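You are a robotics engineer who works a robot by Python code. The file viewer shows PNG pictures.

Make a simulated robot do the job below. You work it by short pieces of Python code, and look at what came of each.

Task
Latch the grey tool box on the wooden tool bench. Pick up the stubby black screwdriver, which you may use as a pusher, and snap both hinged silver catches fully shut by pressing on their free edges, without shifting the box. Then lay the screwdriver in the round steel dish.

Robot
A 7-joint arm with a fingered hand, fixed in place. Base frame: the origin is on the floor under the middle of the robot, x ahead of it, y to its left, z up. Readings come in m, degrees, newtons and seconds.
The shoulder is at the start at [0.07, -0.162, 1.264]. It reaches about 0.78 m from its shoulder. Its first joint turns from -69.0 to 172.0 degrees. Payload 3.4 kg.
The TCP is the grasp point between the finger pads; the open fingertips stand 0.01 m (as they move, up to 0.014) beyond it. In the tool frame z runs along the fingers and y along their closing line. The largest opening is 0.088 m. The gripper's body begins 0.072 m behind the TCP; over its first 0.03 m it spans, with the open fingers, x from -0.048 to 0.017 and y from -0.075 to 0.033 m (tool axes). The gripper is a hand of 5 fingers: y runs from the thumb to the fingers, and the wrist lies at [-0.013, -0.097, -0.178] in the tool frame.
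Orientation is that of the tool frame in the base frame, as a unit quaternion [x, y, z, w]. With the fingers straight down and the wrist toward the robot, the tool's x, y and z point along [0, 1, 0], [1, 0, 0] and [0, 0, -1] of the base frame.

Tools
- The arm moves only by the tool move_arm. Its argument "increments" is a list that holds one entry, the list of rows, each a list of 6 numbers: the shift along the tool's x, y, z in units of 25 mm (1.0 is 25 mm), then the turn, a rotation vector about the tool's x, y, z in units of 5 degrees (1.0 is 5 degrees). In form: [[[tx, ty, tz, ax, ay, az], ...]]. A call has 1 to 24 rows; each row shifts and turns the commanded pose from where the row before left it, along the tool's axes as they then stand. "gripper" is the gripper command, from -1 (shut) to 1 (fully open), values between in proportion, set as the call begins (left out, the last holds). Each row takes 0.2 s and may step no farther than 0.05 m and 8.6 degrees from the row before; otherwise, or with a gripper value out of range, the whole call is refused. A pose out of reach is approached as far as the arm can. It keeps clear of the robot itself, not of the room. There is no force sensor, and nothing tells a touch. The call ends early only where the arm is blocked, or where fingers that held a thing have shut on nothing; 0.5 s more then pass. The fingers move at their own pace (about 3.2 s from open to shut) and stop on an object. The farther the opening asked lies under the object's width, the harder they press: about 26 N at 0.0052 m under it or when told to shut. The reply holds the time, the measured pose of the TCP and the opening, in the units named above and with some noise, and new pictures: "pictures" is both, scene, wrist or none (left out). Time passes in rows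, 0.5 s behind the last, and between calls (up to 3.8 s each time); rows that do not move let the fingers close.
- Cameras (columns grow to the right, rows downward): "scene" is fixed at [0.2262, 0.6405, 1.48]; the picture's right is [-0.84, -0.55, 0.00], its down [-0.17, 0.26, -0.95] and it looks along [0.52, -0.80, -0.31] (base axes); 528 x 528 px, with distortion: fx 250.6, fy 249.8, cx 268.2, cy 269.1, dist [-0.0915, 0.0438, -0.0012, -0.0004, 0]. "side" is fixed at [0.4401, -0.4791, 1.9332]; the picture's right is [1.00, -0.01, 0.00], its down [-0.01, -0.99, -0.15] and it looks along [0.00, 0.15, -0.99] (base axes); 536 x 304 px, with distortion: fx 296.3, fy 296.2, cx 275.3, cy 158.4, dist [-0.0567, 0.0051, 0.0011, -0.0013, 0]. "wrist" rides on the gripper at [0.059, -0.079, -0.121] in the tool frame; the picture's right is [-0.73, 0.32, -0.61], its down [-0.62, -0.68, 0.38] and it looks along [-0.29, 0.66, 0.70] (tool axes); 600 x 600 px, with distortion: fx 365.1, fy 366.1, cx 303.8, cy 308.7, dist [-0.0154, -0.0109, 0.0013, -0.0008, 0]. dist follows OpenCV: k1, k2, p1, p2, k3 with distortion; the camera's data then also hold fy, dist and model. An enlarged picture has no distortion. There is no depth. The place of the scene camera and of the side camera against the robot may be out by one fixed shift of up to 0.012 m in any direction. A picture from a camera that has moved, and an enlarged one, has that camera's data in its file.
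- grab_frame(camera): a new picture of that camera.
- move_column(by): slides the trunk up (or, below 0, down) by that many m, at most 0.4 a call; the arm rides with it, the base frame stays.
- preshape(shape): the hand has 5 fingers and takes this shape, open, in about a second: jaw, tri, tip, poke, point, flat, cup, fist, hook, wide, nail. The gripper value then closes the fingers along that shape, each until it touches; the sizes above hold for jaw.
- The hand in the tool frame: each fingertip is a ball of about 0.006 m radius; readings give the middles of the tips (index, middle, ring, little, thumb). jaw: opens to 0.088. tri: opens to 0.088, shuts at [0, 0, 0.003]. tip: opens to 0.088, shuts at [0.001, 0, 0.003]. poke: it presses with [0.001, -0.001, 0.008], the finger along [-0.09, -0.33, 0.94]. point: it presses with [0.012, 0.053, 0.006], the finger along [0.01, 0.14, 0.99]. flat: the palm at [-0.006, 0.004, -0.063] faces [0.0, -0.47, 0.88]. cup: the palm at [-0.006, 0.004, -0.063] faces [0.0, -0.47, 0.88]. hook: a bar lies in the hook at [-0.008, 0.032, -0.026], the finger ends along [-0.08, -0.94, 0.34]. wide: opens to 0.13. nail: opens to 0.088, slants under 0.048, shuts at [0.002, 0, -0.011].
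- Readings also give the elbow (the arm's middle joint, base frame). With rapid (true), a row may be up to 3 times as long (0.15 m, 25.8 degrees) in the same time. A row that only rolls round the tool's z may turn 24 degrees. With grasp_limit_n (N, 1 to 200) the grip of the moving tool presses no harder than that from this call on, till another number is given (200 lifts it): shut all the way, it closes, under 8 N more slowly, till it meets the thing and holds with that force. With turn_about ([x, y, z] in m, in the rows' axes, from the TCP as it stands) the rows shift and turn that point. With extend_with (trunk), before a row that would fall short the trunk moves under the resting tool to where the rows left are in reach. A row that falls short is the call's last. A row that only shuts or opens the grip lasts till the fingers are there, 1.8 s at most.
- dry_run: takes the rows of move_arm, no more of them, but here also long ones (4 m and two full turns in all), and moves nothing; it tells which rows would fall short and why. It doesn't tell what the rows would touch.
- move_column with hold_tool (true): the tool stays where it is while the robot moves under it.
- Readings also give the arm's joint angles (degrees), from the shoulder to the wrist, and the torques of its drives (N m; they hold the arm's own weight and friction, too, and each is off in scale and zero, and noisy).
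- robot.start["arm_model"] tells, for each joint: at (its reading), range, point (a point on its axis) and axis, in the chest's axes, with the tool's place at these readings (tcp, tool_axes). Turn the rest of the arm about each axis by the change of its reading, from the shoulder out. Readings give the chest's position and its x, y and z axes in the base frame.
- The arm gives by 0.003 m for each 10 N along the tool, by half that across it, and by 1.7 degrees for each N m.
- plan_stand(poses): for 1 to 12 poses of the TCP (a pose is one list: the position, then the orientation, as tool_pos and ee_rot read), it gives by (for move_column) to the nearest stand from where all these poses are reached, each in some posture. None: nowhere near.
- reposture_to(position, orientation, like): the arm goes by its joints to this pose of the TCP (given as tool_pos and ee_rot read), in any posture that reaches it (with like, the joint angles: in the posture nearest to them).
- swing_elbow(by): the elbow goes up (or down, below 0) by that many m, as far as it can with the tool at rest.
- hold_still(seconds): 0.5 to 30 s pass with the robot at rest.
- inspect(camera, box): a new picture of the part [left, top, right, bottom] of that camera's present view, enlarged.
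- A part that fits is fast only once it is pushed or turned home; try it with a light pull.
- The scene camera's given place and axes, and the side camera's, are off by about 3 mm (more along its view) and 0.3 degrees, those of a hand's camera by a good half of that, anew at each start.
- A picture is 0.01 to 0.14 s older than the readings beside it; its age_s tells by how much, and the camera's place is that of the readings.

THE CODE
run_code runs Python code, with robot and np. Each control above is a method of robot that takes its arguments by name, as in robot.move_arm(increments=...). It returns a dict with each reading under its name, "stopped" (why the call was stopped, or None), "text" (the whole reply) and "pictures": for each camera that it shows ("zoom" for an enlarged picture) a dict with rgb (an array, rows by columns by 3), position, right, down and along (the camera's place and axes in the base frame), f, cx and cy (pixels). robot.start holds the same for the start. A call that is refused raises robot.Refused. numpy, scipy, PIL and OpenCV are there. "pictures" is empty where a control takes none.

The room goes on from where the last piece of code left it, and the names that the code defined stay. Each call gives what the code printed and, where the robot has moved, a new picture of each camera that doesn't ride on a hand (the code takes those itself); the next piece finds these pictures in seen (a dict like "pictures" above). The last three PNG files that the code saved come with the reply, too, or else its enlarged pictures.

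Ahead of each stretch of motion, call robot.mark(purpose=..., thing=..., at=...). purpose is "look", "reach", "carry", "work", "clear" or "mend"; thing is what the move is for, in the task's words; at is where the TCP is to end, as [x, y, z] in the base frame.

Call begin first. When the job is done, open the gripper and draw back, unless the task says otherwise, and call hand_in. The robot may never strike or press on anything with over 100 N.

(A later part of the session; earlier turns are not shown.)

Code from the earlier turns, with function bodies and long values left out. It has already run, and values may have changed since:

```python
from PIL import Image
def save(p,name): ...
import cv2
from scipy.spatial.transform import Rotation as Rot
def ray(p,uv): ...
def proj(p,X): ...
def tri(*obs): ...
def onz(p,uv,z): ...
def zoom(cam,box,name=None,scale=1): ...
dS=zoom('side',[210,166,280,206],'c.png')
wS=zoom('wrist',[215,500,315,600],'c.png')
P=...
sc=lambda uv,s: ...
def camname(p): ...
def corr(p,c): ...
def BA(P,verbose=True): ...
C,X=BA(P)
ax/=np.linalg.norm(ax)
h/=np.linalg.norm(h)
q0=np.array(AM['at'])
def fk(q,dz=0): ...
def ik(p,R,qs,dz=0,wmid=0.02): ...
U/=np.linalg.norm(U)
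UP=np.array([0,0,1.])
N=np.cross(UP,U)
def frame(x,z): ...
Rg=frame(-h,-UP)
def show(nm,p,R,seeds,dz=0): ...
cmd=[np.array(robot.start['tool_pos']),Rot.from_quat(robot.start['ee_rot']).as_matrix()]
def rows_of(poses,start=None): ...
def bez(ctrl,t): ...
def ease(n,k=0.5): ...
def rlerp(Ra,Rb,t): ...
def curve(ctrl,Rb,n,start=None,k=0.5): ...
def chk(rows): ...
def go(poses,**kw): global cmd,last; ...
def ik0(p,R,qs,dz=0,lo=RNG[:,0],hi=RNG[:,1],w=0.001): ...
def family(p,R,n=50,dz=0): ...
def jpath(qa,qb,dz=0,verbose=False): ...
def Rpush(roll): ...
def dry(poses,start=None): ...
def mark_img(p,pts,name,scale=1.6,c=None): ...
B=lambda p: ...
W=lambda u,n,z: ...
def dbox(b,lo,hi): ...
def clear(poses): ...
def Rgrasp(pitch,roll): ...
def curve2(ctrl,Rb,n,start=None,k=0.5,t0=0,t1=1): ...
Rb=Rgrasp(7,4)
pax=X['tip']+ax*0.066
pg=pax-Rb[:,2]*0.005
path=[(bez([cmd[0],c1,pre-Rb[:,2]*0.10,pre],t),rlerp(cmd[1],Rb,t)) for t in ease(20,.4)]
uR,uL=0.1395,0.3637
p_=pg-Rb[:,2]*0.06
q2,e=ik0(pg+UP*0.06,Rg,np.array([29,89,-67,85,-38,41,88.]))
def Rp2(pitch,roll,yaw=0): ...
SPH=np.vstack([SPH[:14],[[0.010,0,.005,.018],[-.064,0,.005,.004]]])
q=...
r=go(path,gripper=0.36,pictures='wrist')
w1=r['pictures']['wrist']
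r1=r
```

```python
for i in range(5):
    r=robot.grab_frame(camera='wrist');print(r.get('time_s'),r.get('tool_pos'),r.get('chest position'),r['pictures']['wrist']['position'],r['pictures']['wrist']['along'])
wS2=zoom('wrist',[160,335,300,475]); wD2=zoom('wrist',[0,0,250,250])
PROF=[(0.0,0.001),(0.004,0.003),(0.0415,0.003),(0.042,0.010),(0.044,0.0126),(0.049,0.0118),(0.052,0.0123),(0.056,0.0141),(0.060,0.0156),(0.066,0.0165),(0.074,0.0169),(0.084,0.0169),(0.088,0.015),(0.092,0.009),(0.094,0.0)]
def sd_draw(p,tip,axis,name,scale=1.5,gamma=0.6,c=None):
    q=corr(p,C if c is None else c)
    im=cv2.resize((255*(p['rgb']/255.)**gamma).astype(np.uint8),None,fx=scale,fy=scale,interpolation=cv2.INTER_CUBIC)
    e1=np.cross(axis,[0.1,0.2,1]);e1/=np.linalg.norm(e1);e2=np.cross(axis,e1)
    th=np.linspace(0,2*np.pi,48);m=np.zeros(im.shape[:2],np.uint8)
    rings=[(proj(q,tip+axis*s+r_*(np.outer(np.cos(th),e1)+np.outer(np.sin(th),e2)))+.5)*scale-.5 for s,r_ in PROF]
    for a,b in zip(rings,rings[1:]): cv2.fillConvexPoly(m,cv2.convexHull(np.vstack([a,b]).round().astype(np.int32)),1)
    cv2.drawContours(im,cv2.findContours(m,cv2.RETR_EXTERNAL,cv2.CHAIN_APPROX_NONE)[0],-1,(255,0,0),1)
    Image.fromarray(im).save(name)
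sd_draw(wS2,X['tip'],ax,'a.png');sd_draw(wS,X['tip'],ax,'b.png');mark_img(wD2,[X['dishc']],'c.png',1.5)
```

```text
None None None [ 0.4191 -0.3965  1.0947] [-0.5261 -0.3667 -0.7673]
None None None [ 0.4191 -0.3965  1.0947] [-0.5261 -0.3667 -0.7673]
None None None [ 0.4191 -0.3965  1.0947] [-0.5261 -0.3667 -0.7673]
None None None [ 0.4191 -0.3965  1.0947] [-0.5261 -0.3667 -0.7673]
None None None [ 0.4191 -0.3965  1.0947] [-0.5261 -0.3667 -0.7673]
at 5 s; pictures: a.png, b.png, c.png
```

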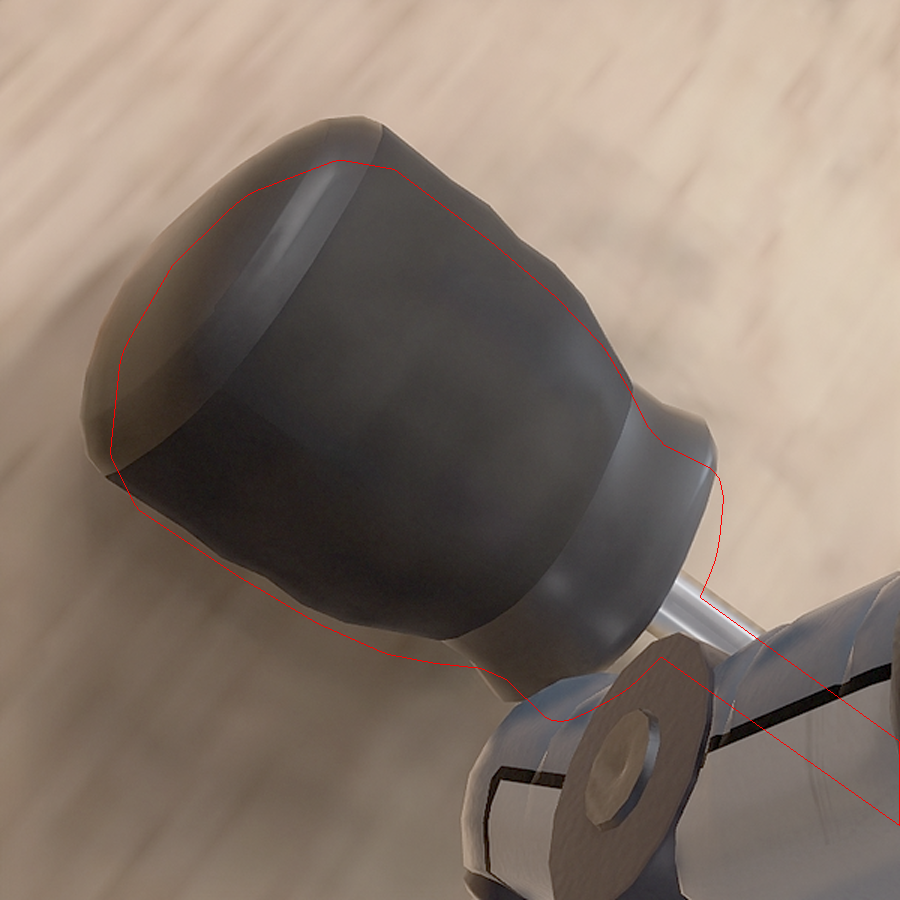

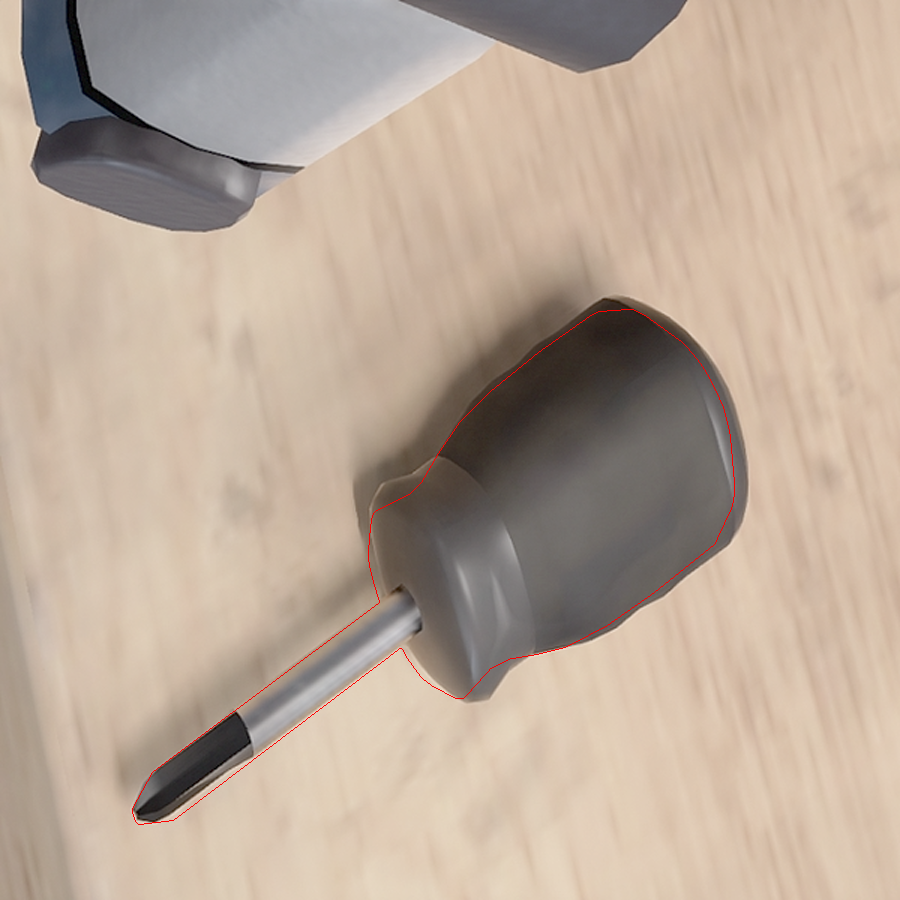

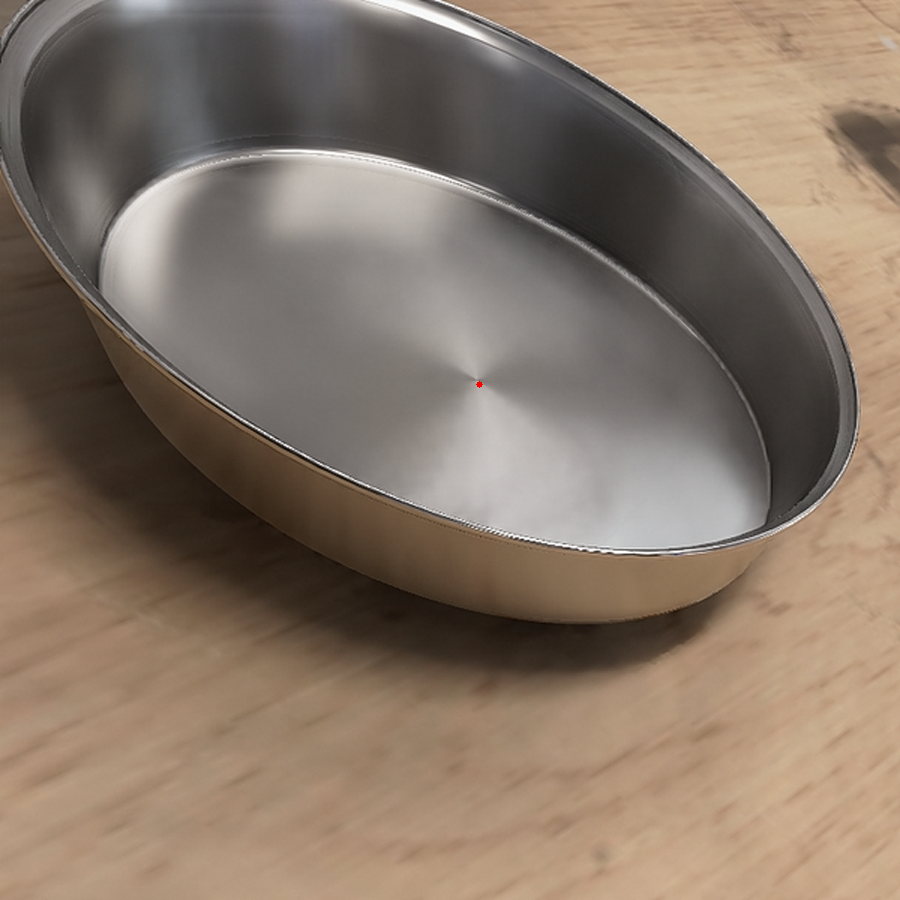

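```python
uvj=proj(corr(wS2,C),X['join'])[0]+np.array([-12,-24])/1.5
P['join']=P['join'][:3]+[(wS2,tuple(uvj))]
P['dishc']=P['dishc'][:2]+[(wD2,sc((477,380),1.5))]
# middle of the sharp ring at the butt end of the rubber sleeve, and of the neck ring
P['ringB']=[(wS2,sc(((105+383)/2,(476+123)/2),1.5)),(dS,((290+336)/2,(226+166)/2)),(wS,sc(((606+741)/2,(298+528)/2),1.5))]
P['ringN']=[(wS2,sc(((443+633)/2,(639+386)/2),1.5)),(dS,(140+(397+527)/8,50+(493+322)/8)),(wS,sc(((438+533)/2,(456+655)/2),1.5))]
C,X=BA(P)
for k in ['join','ringN','ringB']:
    v=X[k]-X['tip'];print(k,np.linalg.norm(v),v/np.linalg.norm(v))
Rm=Rot.from_quat(r1['ee_rot']).as_matrix();pm=np.array(r1['tool_pos'])
wF=zoom('wrist',[210,270,430,490])
mark_img(wF,[pm+Rm@np.array(v) for v in r1['fingertips']],'a.png',1.5)
sF=zoom('scene',[360,295,405,340]);mark_img(sF,[pm+Rm@np.array(v) for v in r1['fingertips']]+[X['tip'],X['ringB']],'b.png',1.5)
```

```text
cost 11.887025422462305 n 125 max 1.43341357059145 
c [-0.    0.05 -0.49 -0.33  0.42 -0.35  0.39  0.3   0.54 -1.    0.71 -0.02
  0.02  0.07 -0.4   0.11  0.01  0.13  0.45 -0.   -0.65]
Lf_l [ 0.6831 -0.1313  0.9662]
Lf_r [ 0.646  -0.1682  0.9666]
Lt_l [ 0.7115 -0.1698  1.0254]
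Lt_r [ 0.6847 -0.1971  1.0253]
Lh_l [ 0.7177 -0.1651  0.9808]
Lh_r [ 0.6806 -0.2027  0.9807]
Rf_l [ 0.5242 -0.2901  0.9668]
Rf_r [ 0.4873 -0.3268  0.9672]
Rt_l [ 0.5527 -0.3288  1.0264]
Rt_r [ 0.526  -0.3566  1.0257]
Rh_l [ 0.5583 -0.3237  0.9819]
tip [ 0.2953 -0.391   0.8872]
join [ 0.3285 -0.4171  0.8925]
spotA [ 0.458  -0.3342  0.8804]
spotB [ 0.5562 -0.2724  0.8799]
dishc [ 0.396  -0.6565  0.8934]
ringB [ 0.3638 -0.4433  0.9012]
ringN [ 0.3379 -0.4237  0.8957]
join 0.04248416545895965 [ 0.78   -0.6131  0.1252]
ringN 0.05429561563298425 [ 0.7837 -0.6007  0.1577]
ringB 0.08729490249339905 [ 0.7847 -0.5988  0.1605]
at 5 s; pictures: a.png, b.png
```

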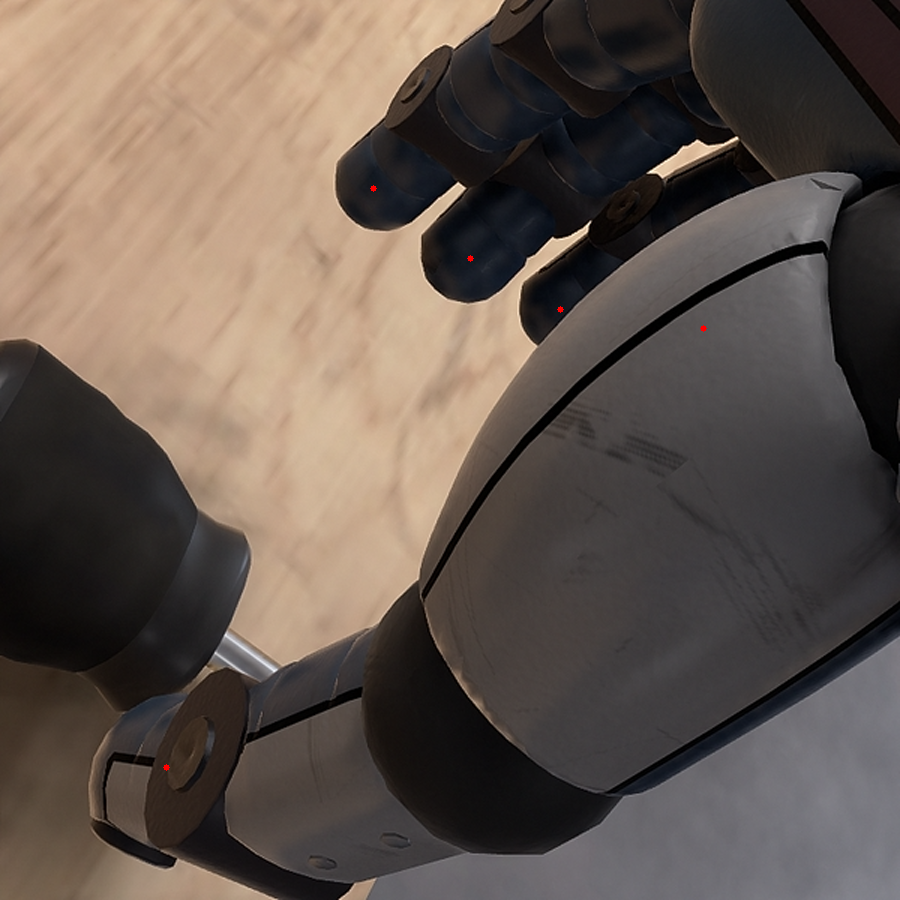

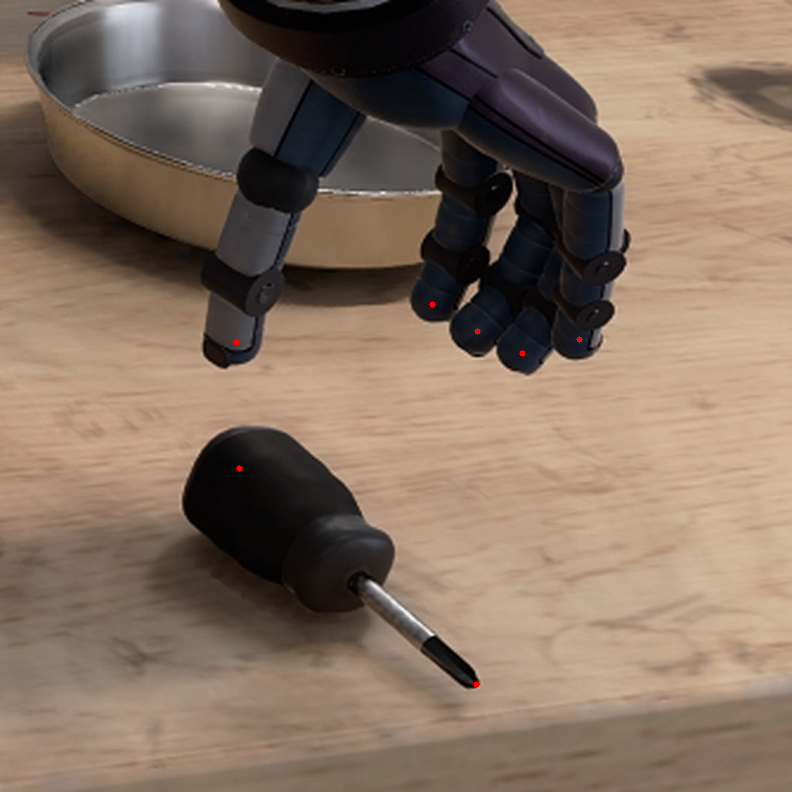

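```python
ax=X['ringB']-X['tip'];ax/=np.linalg.norm(ax)
def sync(r=None):
    global cmd
    r=r or last
    cmd=[np.array(r['tool_pos']),Rot.from_quat(r['ee_rot']).as_matrix()]
sync()
Rb=Rgrasp(8,3)
pax=X['tip']+ax*0.071
pg=pax-Rb[:,2]*0.003
print(pg)
path=curve([pg-Rb[:,2]*0.025,pg],Rb,6,k=0.7)
print(dry(path),clear(path))
r=go(path,pictures='wrist')
wS3=zoom('wrist',[150,230,390,470]);sd_draw(wS3,X['tip'],ax,'a.png')
sF=zoom('scene',[355,300,400,345],'b.png',1.5)
```

```text
[ 0.3506 -0.4334  0.9015]
every row is in reach {'box': (0.016, 5, 1), 'cR': (0.076, 5, 1), 'cL': (0.275, 5, 4), 'bench': (-0.002, 5, 14), 'lamp': (0.127, 0, 1)}
6 rows; max step 0.0138 0.3
time_s: 7.2
tool_pos: [0.3479, -0.4336, 0.9036]
ee_rot: [0.945, -0.32, 0.074, -0.005]
gripper_width: 0.061
shape: jaw
fingertips: [[0.0057, 0.0355, 0.0046], [-0.0095, 0.0356, 0.003], [-0.0229, 0.0369, 0.0008], [-0.0354, 0.0385, -0.0116], [0.0001, -0.0357, 0.0037]]
joint angles: [-66.3, 131.7, 6.7, 105.5, -101.1, 57.6, 4.1]
joint torques: [9.76, 4.33, 1.69, -0.39, -0.08, 0.58, 0.0]
elbow: [0.2711, -0.3909, 1.3213]
joints allow a turn about the tool's z of: [20.0, -60.0]
trunk travel left (down, up): [-0.75, 0.19]
chest position: [0.0013, -0.0029, 1.2641]
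chest axes: [[1.0, 0.0, -0.0005], [0.0, 1.0, 0.0022], [0.0005, -0.0022, 1.0]]
dev [-0.0027 -0.0002  0.0021] [ 0.29 -0.03 -0.13]
at 7 s; pictures: scene, side, a.png, b.png
```

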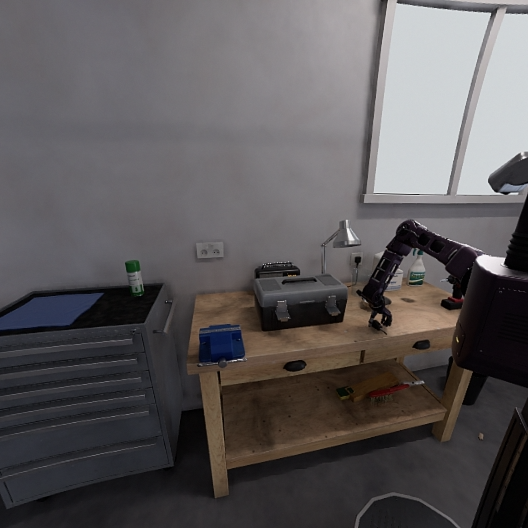

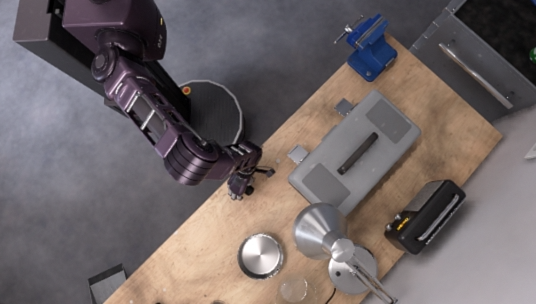

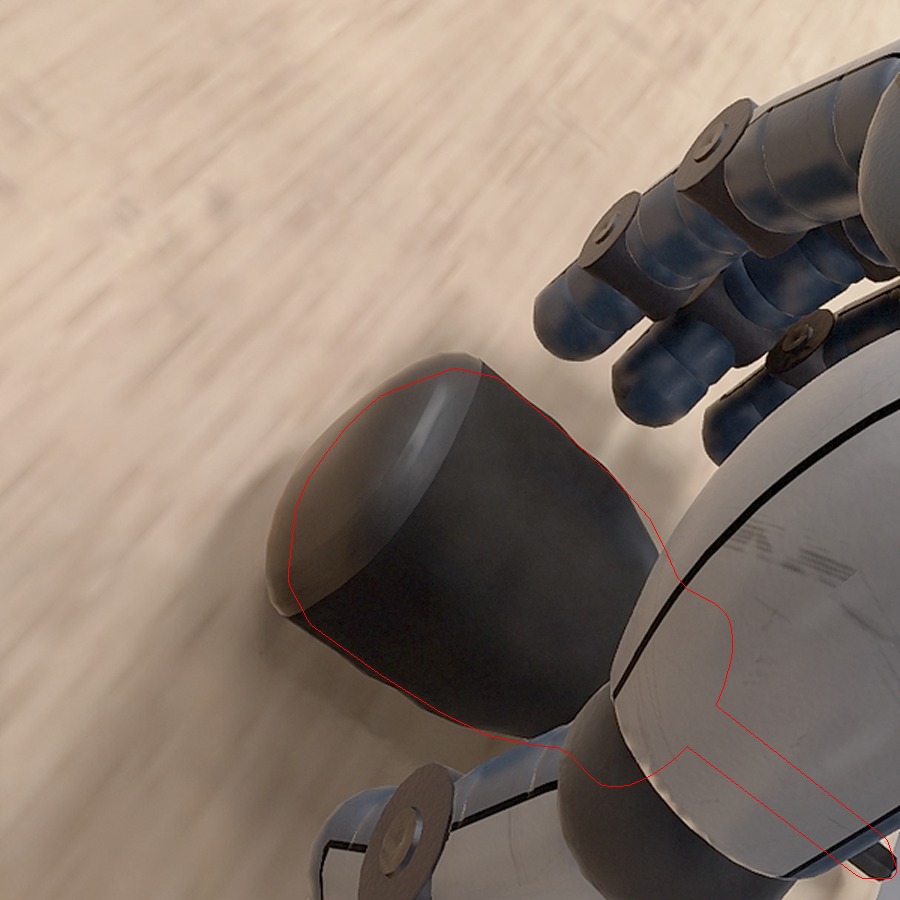

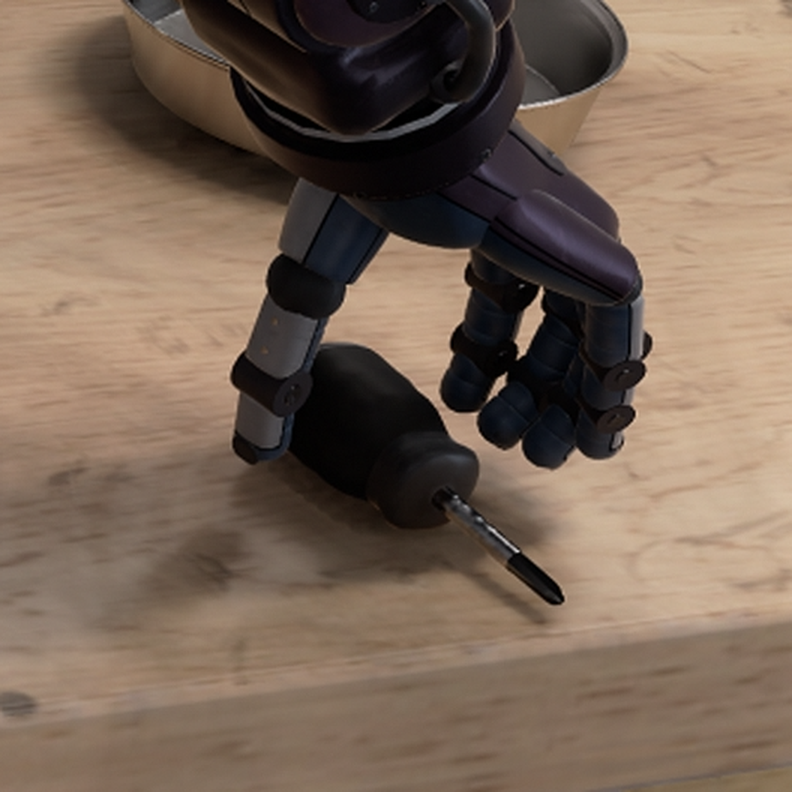

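```python
sync()
pg2=pg+h*0.001-UP*0.0008
path=[(pg2,cmd[1])]*2
print(dry(path))
r=go(path+[(pg2,cmd[1])]*5,gripper=-1,pictures='wrist')
wS4=zoom('wrist',[150,230,400,480]);sd_draw(wS4,X['tip'],ax,'a.png')
sF=zoom('scene',[355,300,400,345]);sd_draw(sF,X['tip'],ax,'b.png')
```

```text
every row is in reach
7 rows; max step 0.0046 0.0
time_s: 9.3
tool_pos: [0.3522, -0.4359, 0.901]
ee_rot: [0.945, -0.32, 0.074, -0.005]
gripper_width: 0.0244
shape: jaw
fingertips: [[0.0037, 0.02, 0.003], [-0.0096, 0.0186, 0.0029], [-0.024, 0.0142, -0.0001], [-0.0358, 0.0149, -0.0107], [0.0017, -0.0213, 0.0024]]
joint angles: [-66.6, 140.1, -0.9, 103.9, -95.3, 47.9, 4.6]
joint torques: [10.12, 3.8, 0.7, -1.23, -0.12, 0.57, 0.01]
elbow: [0.3019, -0.3593, 1.3312]
joints allow a turn about the tool's z of: [0.0, -60.0]
trunk travel left (down, up): [-0.75, 0.19]
chest position: [0.0015, -0.0029, 1.2644]
chest axes: [[1.0, 0.0, -0.0007], [0.0, 1.0, 0.0022], [0.0007, -0.0022, 1.0]]
dev [ 0.0008 -0.0019  0.0003] [ 0. -0. -0.]
at 9 s; pictures: scene, side, a.png, b.png
```

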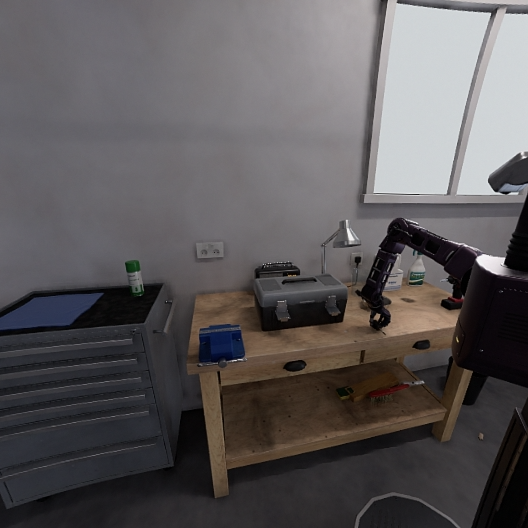

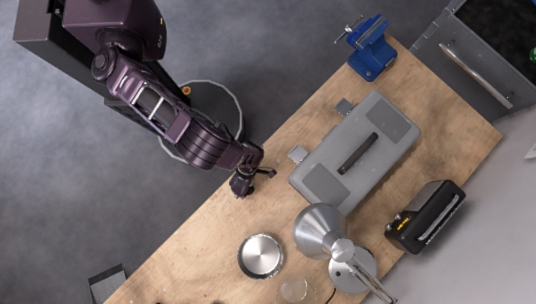

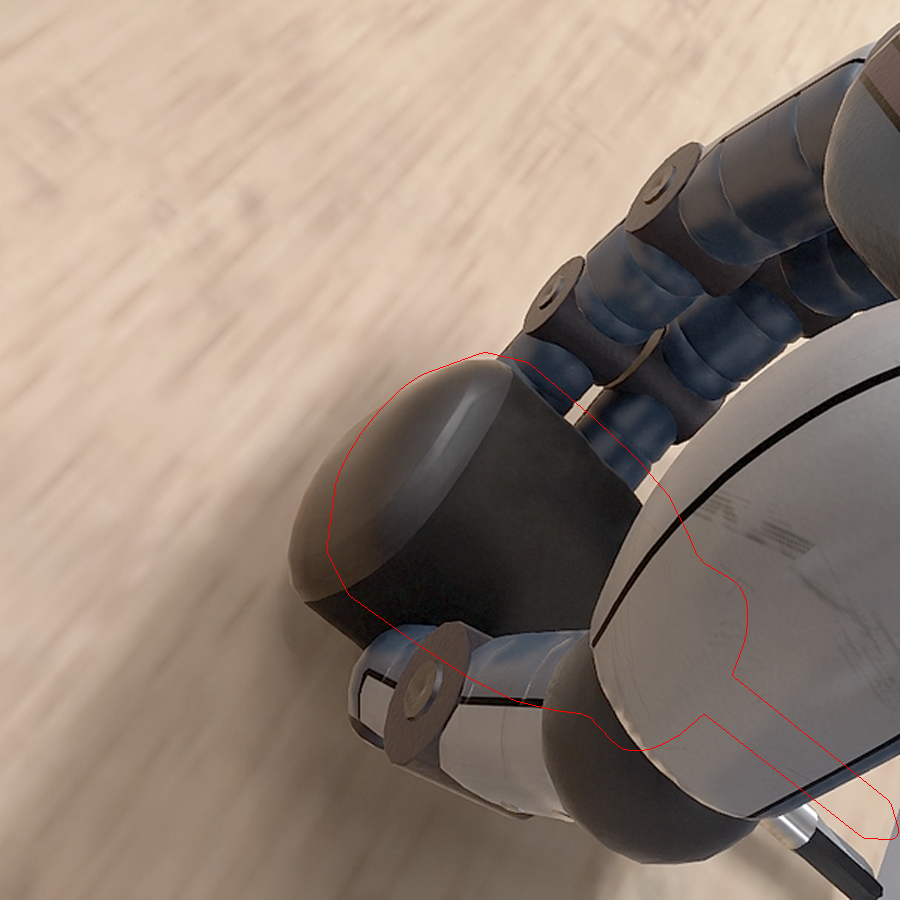

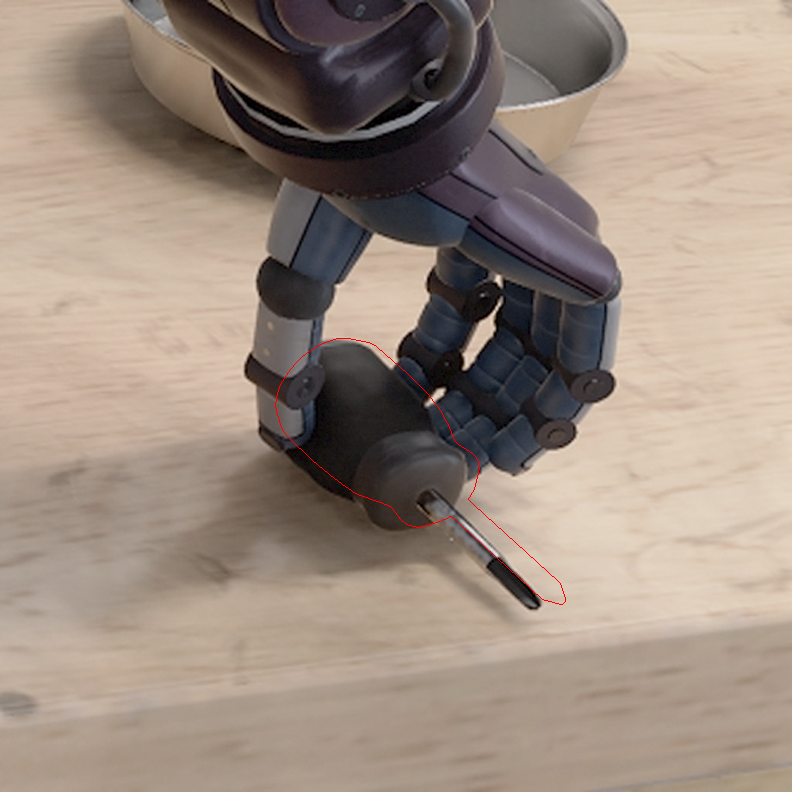

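```python
rG=last; pG=np.array(rG['tool_pos']);RG=Rot.from_quat(rG['ee_rot']).as_matrix()
cmd[0]=cmd[0]+np.array([0,-0.001,-0.0005])
preR=W(uR-0.01,-.50,.96)
robot.mark(purpose='carry',thing='stubby black screwdriver',at=preR.round(4).tolist())
pl=cmd[0]+UP*0.085+N*0.018+U*0.005
path=curve([cmd[0]+UP*0.04+N*0.004,pl],Rgrasp(8,8),6,k=0.7)
print(dry(path),clear(path))
r=go(path,pictures='wrist')
wS5=zoom('wrist',[170,250,420,500],'a.png',1.5)
sF5=zoom('scene',[355,282,400,327],'b.png',1.5)
```

```text
every row is in reach {'box': (0.016, 0, 1), 'cR': (0.084, 0, 1), 'cL': (0.279, 0, 4), 'bench': (0.005, 0, 14), 'lamp': (0.118, 5, 1)}
6 rows; max step 0.0194 1.1
time_s: 10.9
tool_pos: [0.3424, -0.4162, 0.9851]
ee_rot: [0.944, -0.316, 0.088, -0.045]
gripper_width: 0.022
shape: jaw
fingertips: [[0.0037, 0.02, 0.003], [-0.0086, 0.0185, 0.0034], [-0.0233, 0.0141, 0.0012], [-0.0354, 0.0143, -0.0097], [-0.0006, -0.0205, 0.0025]]
joint angles: [-42.3, 130.9, -4.0, 118.2, -96.3, 59.0, -0.8]
joint torques: [8.07, 7.43, 2.4, -1.26, -0.05, 0.56, -0.07]
elbow: [0.2234, -0.3975, 1.3941]
joints allow a turn about the tool's z of: [220.0, -60.0]
trunk travel left (down, up): [-0.75, 0.19]
chest position: [0.0011, -0.0029, 1.2642]
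chest axes: [[1.0, 0.0, -0.0004], [0.0, 1.0, 0.0022], [0.0004, -0.0022, 1.0]]
dev [ 0.0002  0.0026 -0.0001] [ 0.11  0.03 -0.09]
at 11 s; pictures: scene, side, a.png, b.png
```

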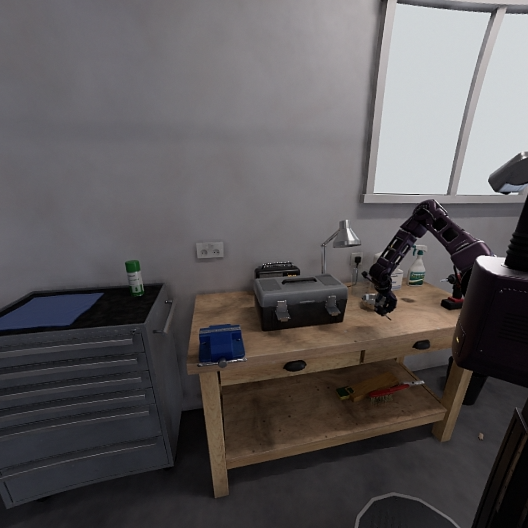

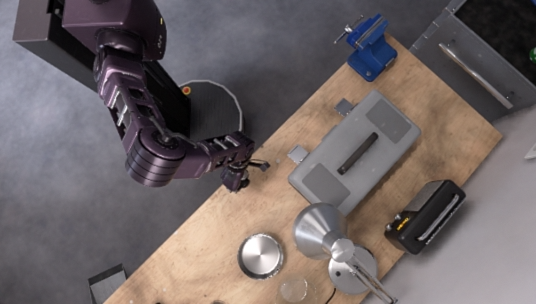

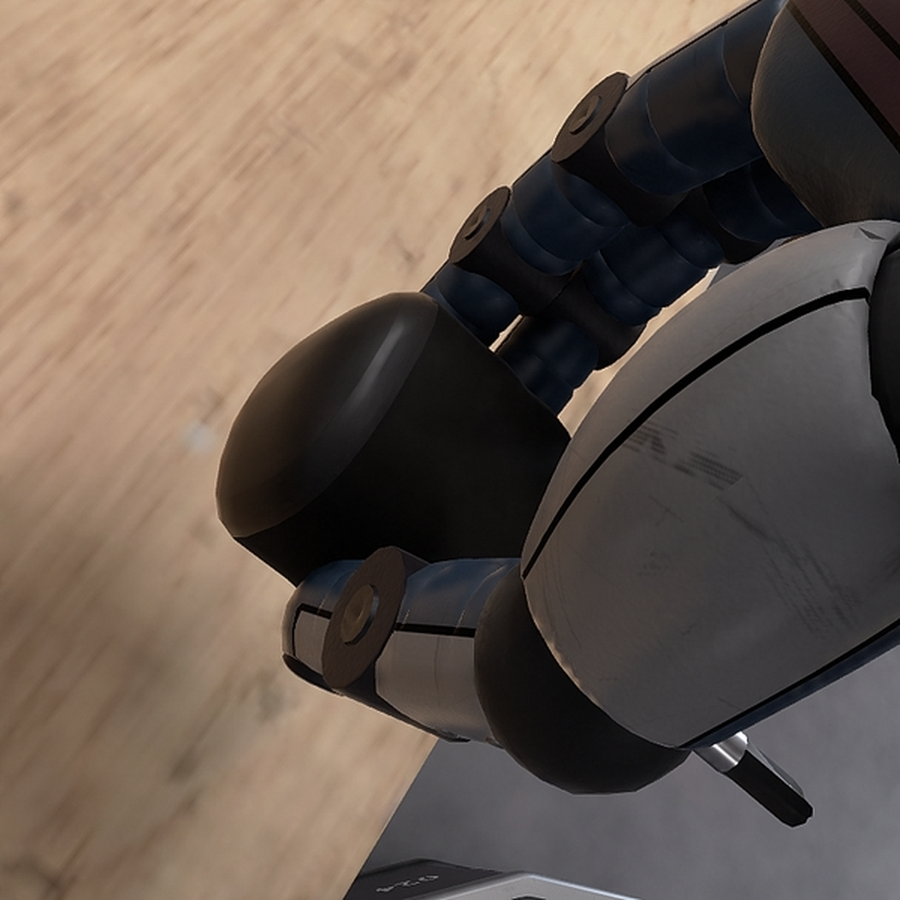

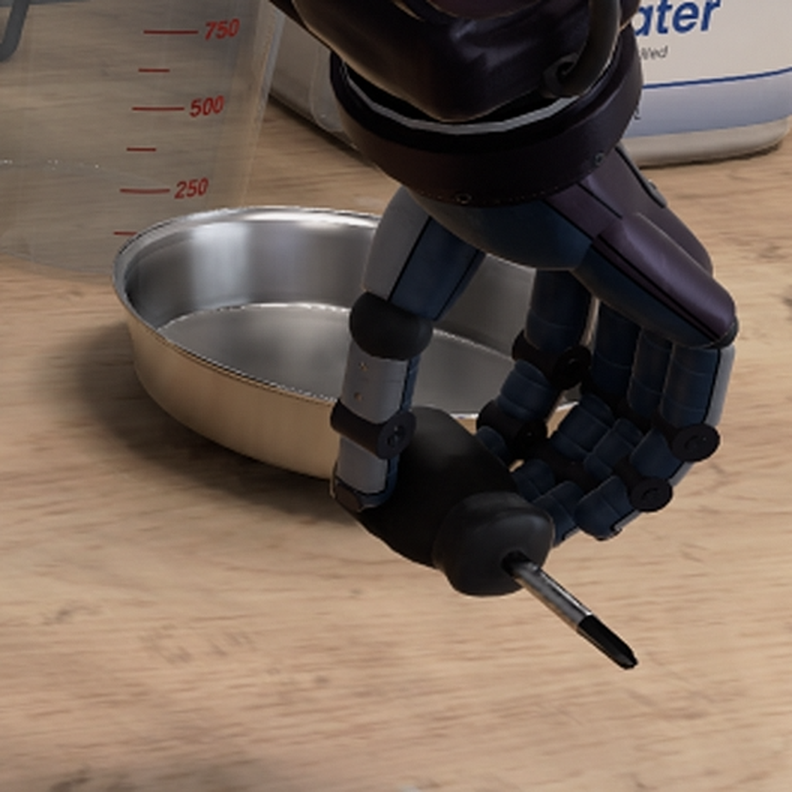

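```python
def meas(r=None):
    r=r or last
    return np.array(r['tool_pos']),Rot.from_quat(r['ee_rot']).as_matrix()
pm,Rm=meas()
T=lambda x:Rm.T@(x-pm)
tipw,e=tri((corr(wS5,C),sc((806,819),1.5)),(corr(sF5,C),sc((632,665),1.5)));print(T(tipw),e)
o,v1=ray(corr(wS5,C),sc((233,537),1.5));o,v2=ray(corr(wS5,C),sc((440,304),1.5))
v=(v1+v2)/np.linalg.norm(v1+v2);ang=np.arccos(v1@v2)/2
o2,a1=ray(corr(wS2,C),sc((105,476),1.5));o2,a2=ray(corr(wS2,C),sc((383,123),1.5))
rad=np.sin(np.arccos(a1@a2)/2)*np.linalg.norm(X['ringB']-o2);print('ring radius',rad)
print('ringB by size',T(o+v*rad/np.sin(ang)))
# at the grasp the ring still lay at its known height
pm,Rm=meas(rG)
print('ringB at grasp',T(onz(corr(wS4,C),sc(((305+512)/2,(602+369)/2),1.5),X['ringB'][2])),'tip',T(onz(corr(wS4,C),sc((877,893),1.5),X['tip'][2])))
qn=np.array(last['joint angles'])
for pitch,roll in [(12,50),(12,55),(15,45)]:
  for s in [[55,76,-79,119,-108,51,-1],[30,70,-47,119,-111,64,-6]]:
    q,e=ik0(W(uR,-.505,.955),Rp2(pitch,roll),np.array(s,float))
    c=clear([fk(qn*(1-t)+q*t)[:2] for t in np.linspace(0,1,21)])
    print(pitch,roll,q.round(0),round(e,3),jpath(qn,q),{k:v[0] for k,v in c.items()})
```

```text
[-0.0742 -0.0075  0.0053] [0.0003, 0.0003]
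ring radius 0.017801558785709173
ringB by size [ 0.0119 -0.0027  0.0043]
ringB at grasp [ 0.013  -0.0047  0.0019] tip [-0.0733 -0.0092  0.0044]
12 50 [  61.   71.  -83.  119. -122.   65.    7.] 0.0 (np.float64(0.361), np.float64(0.197), 61, np.float64(0.931)) {'box': 0.067, 'cR': 0.036, 'cL': 0.178, 'bench': 0.013, 'lamp': 0.099}
12 50 [  40.   68.  -57.  119. -124.   72.    2.] 0.0 (np.float64(0.313), np.float64(0.197), 53, np.float64(0.937)) {'box': 0.067, 'cR': 0.034, 'cL': 0.178, 'bench': 0.019, 'lamp': 0.101}
12 55 [  56.   73.  -79.  119. -124.   58.    6.] 0.0 (np.float64(0.342), np.float64(0.197), 62, np.float64(0.935)) {'box': 0.07, 'cR': 0.034, 'cL': 0.18, 'bench': 0.015, 'lamp': 0.099}
12 55 [  31.   70.  -49.  119. -125.   67.   -1.] 0.0 (np.float64(0.286), np.float64(0.197), 54, np.float64(0.94)) {'box': 0.069, 'cR': 0.033, 'cL': 0.18, 'bench': 0.02, 'lamp': 0.102}
15 45 [  67.   68.  -90.  119. -125.   71.   12.] 0.0 (np.float64(0.386), np.float64(0.197), 62, np.float64(0.924)) {'box': 0.071, 'cR': 0.038, 'cL': 0.177, 'bench': 0.007, 'lamp': 0.1}
15 45 [  50.   67.  -69.  119. -127.   77.    7.] 0.0 (np.float64(0.35), np.float64(0.197), 54, np.float64(0.931)) {'box': 0.071, 'cR': 0.035, 'cL': 0.177, 'bench': 0.014, 'lamp': 0.101}
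at 11 s; pictures: none, as the robot has not moved
```

```python
SPH=np.array([[0.062,-0.086,-0.128,.02],[0.070,-0.104,-0.147,.022],[-.013,-.053,-.12,.037],[-.013,-.07,-.145,.043],[-.013,-.097,-.178,.058],[-.013,-.025,-.09,.032],[-.013,.005,-.07,.032],[0.005,-.025,-.05,.013],[0,-.024,-.012,.009],[0,-.021,.003,.007],[.004,.02,.003,.007],[-.023,.027,-.006,.008],[.005,.034,-.012,.009],[-.036,.03,-.022,.01],[0.005,-.003,.003,.018],[-.072,-.008,.005,.004]])
for pitch,roll in [(25,55),(25,60),(25,65),(28,60)]:
  for s in [[40,70,-60,119,-111,64,-6],[20,70,-35,119,-111,64,-6]]:
    q,e=ik0(W(uR,-.51,.965),Rp2(pitch,roll),np.array(s,float))
    c=clear([fk(qn*(1-t)+q*t)[:2] for t in np.linspace(0,1,21)])
    print(pitch,roll,q.round(0),round(e,3),jpath(qn,q),{k:v[0] for k,v in c.items()})
  for u in (uR,uL):
    show('  s',W(u,-.568,.93),Rp2(pitch,roll),[q]);show('  e',W(u,-.59,1.025),Rp2(12,roll),[q])
  print(clear([(W(uR,-.568,.93),Rp2(pitch,roll))]))
```

```text
25 55 [  39.   72.  -63.  125. -143.   67.   11.] 0.0 (np.float64(0.316), np.float64(0.195), 56, np.float64(0.942)) {'box': 0.077, 'cR': 0.033, 'cL': 0.183, 'bench': 0.031, 'lamp': 0.108}
25 55 [  27.   69.  -48.  125. -143.   70.    6.] 0.0 (np.float64(0.287), np.float64(0.195), 53, np.float64(0.943)) {'box': 0.077, 'cR': 0.033, 'cL': 0.183, 'bench': 0.032, 'lamp': 0.11}
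  s [  50.   70.  -77.  109. -140.   53.    6.] err 0.0 0.0 margin 24 elbow [ 0.17 -0.44  1.18] wrist [ 0.37 -0.3   1.09]
  e [  83.   74.  -95.  104. -102.   59.  -14.] err 0.0 0.0 margin 22 elbow [ 0.18 -0.45  1.25] wrist [ 0.42 -0.35  1.2 ]
  s [  77.   30. -104.   72. -126.   51.   12.] err 0.0 0.0 margin 30 elbow [ 0.34 -0.29  1.19] wrist [ 0.53 -0.15  1.09]
  e [  90.   32. -105.   65.  -93.   57.  -11.] err 0.0 0.0 margin 24 elbow [ 0.35 -0.3   1.26] wrist [ 0.58 -0.19  1.2 ]
{'box': (0.039, 0, 14), 'cR': (0.004, 0, 14), 'cL': (0.176, 0, 14), 'bench': (0.012, 0, 13), 'lamp': (0.158, 0, 1)}
25 60 [  38.   74.  -65.  125. -145.   58.   12.] 0.0 (np.float64(0.309), np.float64(0.195), 60, np.float64(0.944)) {'box': 0.074, 'cR': 0.032, 'cL': 0.183, 'bench': 0.031, 'lamp': 0.107}
25 60 [  37.   74.  -63.  125. -145.   58.   12.] 0.0 (np.float64(0.305), np.float64(0.195), 60, np.float64(0.944)) {'box': 0.074, 'cR': 0.032, 'cL': 0.183, 'bench': 0.031, 'lamp': 0.108}
  s [  36.   70.  -63.  108. -140.   48.    1.] err 0.0 0.0 margin 24 elbow [ 0.15 -0.45  1.17] wrist [ 0.37 -0.32  1.08]
  e [  75.   76.  -86.  104. -101.   55.  -17.] err 0.0 0.0 margin 26 elbow [ 0.17 -0.46  1.24] wrist [ 0.41 -0.36  1.19]
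  s [  73.   33. -100.   74. -130.   47.   11.] err 0.0 0.0 margin 34 elbow [ 0.33 -0.31  1.18] wrist [ 0.52 -0.16  1.08]
  e [  87.   35. -100.   69.  -96.   53.  -11.] err 0.0 0.0 margin 28 elbow [ 0.34 -0.32  1.24] wrist [ 0.57 -0.2   1.19]
{'box': (0.038, 0, 12), 'cR': (0.004, 0, 14), 'cL': (0.176, 0, 14), 'bench': (0.009, 0, 13), 'lamp': (0.154, 0, 1)}
25 65 [  30.   76.  -59.  124. -147.   50.   11.] 0.0 (np.float64(0.286), np.float64(0.195), 63, np.float64(0.947)) {'box': 0.07, 'cR': 0.029, 'cL': 0.183, 'bench': 0.032, 'lamp': 0.108}
25 65 [  16.   73.  -41.  124. -146.   53.    5.] 0.0 (np.float64(0.252), np.float64(0.195), 60, np.float64(0.947)) {'box': 0.072, 'cR': 0.03, 'cL': 0.183, 'bench': 0.033, 'lamp': 0.112}
  s [  19.   68.  -42.  107. -138.   45.   -8.] err 0.0 0.0 margin 26 elbow [ 0.13 -0.44  1.14] wrist [ 0.36 -0.33  1.07]
  e [  66.   78.  -78.  104. -100.   50.  -21.] err 0.0 0.0 margin 31 elbow [ 0.16 -0.46  1.23] wrist [ 0.4  -0.37  1.18]
  s [  69.   35.  -94.   75. -134.   44.    9.] err 0.0 0.0 margin 30 elbow [ 0.32 -0.32  1.17] wrist [ 0.52 -0.17  1.07]
  e [ 83.  38. -95.  71. -99.  50. -11.] err 0.0 0.0 margin 31 elbow [ 0.33 -0.33  1.23] wrist [ 0.56 -0.21  1.18]
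{'box': (0.037, 0, 12), 'cR': (0.004, 0, 14), 'cL': (0.176, 0, 14), 'bench': (0.007, 0, 13), 'lamp': (0.152, 0, 1)}
28 60 [  40.   74.  -68.  126. -151.   59.   15.] 0.0 (np.float64(0.319), np.float64(0.195), 61, np.float64(0.942)) {'box': 0.074, 'cR': 0.032, 'cL': 0.183, 'bench': 0.029, 'lamp': 0.108}
28 60 [  18.   70.  -42.  126. -149.   63.    6.] 0.0 (np.float64(0.268), np.float64(0.195), 56, np.float64(0.944)) {'box': 0.075, 'cR': 0.031, 'cL': 0.183, 'bench': 0.031, 'lamp': 0.113}
  s [  31.   69.  -57.  110. -146.   50.    2.] err 0.0 0.0 margin 18 elbow [ 0.15 -0.44  1.16] wrist [ 0.36 -0.31  1.08]
  e [  75.   76.  -86.  104. -101.   55.  -17.] err 0.0 0.0 margin 26 elbow [ 0.17 -0.46  1.24] wrist [ 0.41 -0.36  1.19]
  s [  73.   32. -101.   75. -135.   48.   15.] err 0.0 0.0 margin 29 elbow [ 0.33 -0.31  1.18] wrist [ 0.52 -0.15  1.08]
  e [  87.   35. -100.   69.  -96.   53.  -11.] err 0.0 0.0 margin 28 elbow [ 0.34 -0.32  1.24] wrist [ 0.57 -0.2   1.19]
{'box': (0.037, 0, 12), 'cR': (0.004, 0, 14), 'cL': (0.176, 0, 14), 'bench': (0.008, 0, 13), 'lamp': (0.163, 0, 1)}
at 11 s; pictures: none, as the robot has not moved
```

```python
ROLL=58
Rs=Rp2(25,ROLL);preR=W(uR-0.004,-.51,.965)
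q,e=ik0(preR,Rs,np.array([25,72,-48,125,-144,62,8.]));print(q,e)
robot.mark(purpose='reach',thing='near silver catch',at=preR.round(4).tolist())
last=robot.reposture_to(position=preR.tolist(),orientation=Rot.from_matrix(Rs).as_quat().tolist(),like=q.tolist())
print(last['text']);cmd=[preR.copy(),Rs.copy()];print(meas()[0]-preR)
w2=robot.grab_frame(camera='wrist')['pictures']['wrist']
mark_img(w2,[X[k] for k in X if k[0]=='R' or k[:4]=='spot'],'a.png',1.5)
sF=zoom('scene',[305,270,385,350],'b.png',1.5);dF=zoom('side',[230,110,350,180],'c.png',1.6)
```

```text
[  25.2561   71.6607  -48.6299  125.4527 -144.0599   63.8466    7.0292] 3.897801855707289e-08
time_s: 13.4
tool_pos: [0.4563, -0.2662, 0.9654]
ee_rot: [0.829, -0.228, 0.357, -0.366]
gripper_width: 0.022
shape: jaw
fingertips: [[0.0037, 0.02, 0.003], [-0.0086, 0.0185, 0.0034], [-0.0233, 0.0141, 0.0012], [-0.0354, 0.0143, -0.0097], [-0.0002, -0.0222, 0.0018]]
joint angles: [24.0, 71.7, -47.1, 126.0, -144.2, 64.2, 6.8]
joint torques: [7.05, 8.7, 4.84, 2.01, -0.35, -0.17, -0.01]
elbow: [0.1332, -0.4464, 1.1661]
trunk travel left (down, up): [-0.75, 0.19]
chest position: [0.0008, -0.003, 1.264]
chest axes: [[1.0, 0.0001, -0.0002], [0.0, 1.0, 0.0023], [0.0002, -0.0023, 1.0]]
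[-0.0002 -0.0015  0.0004]
at 13 s; pictures: scene, side, a.png, b.png, c.png
```

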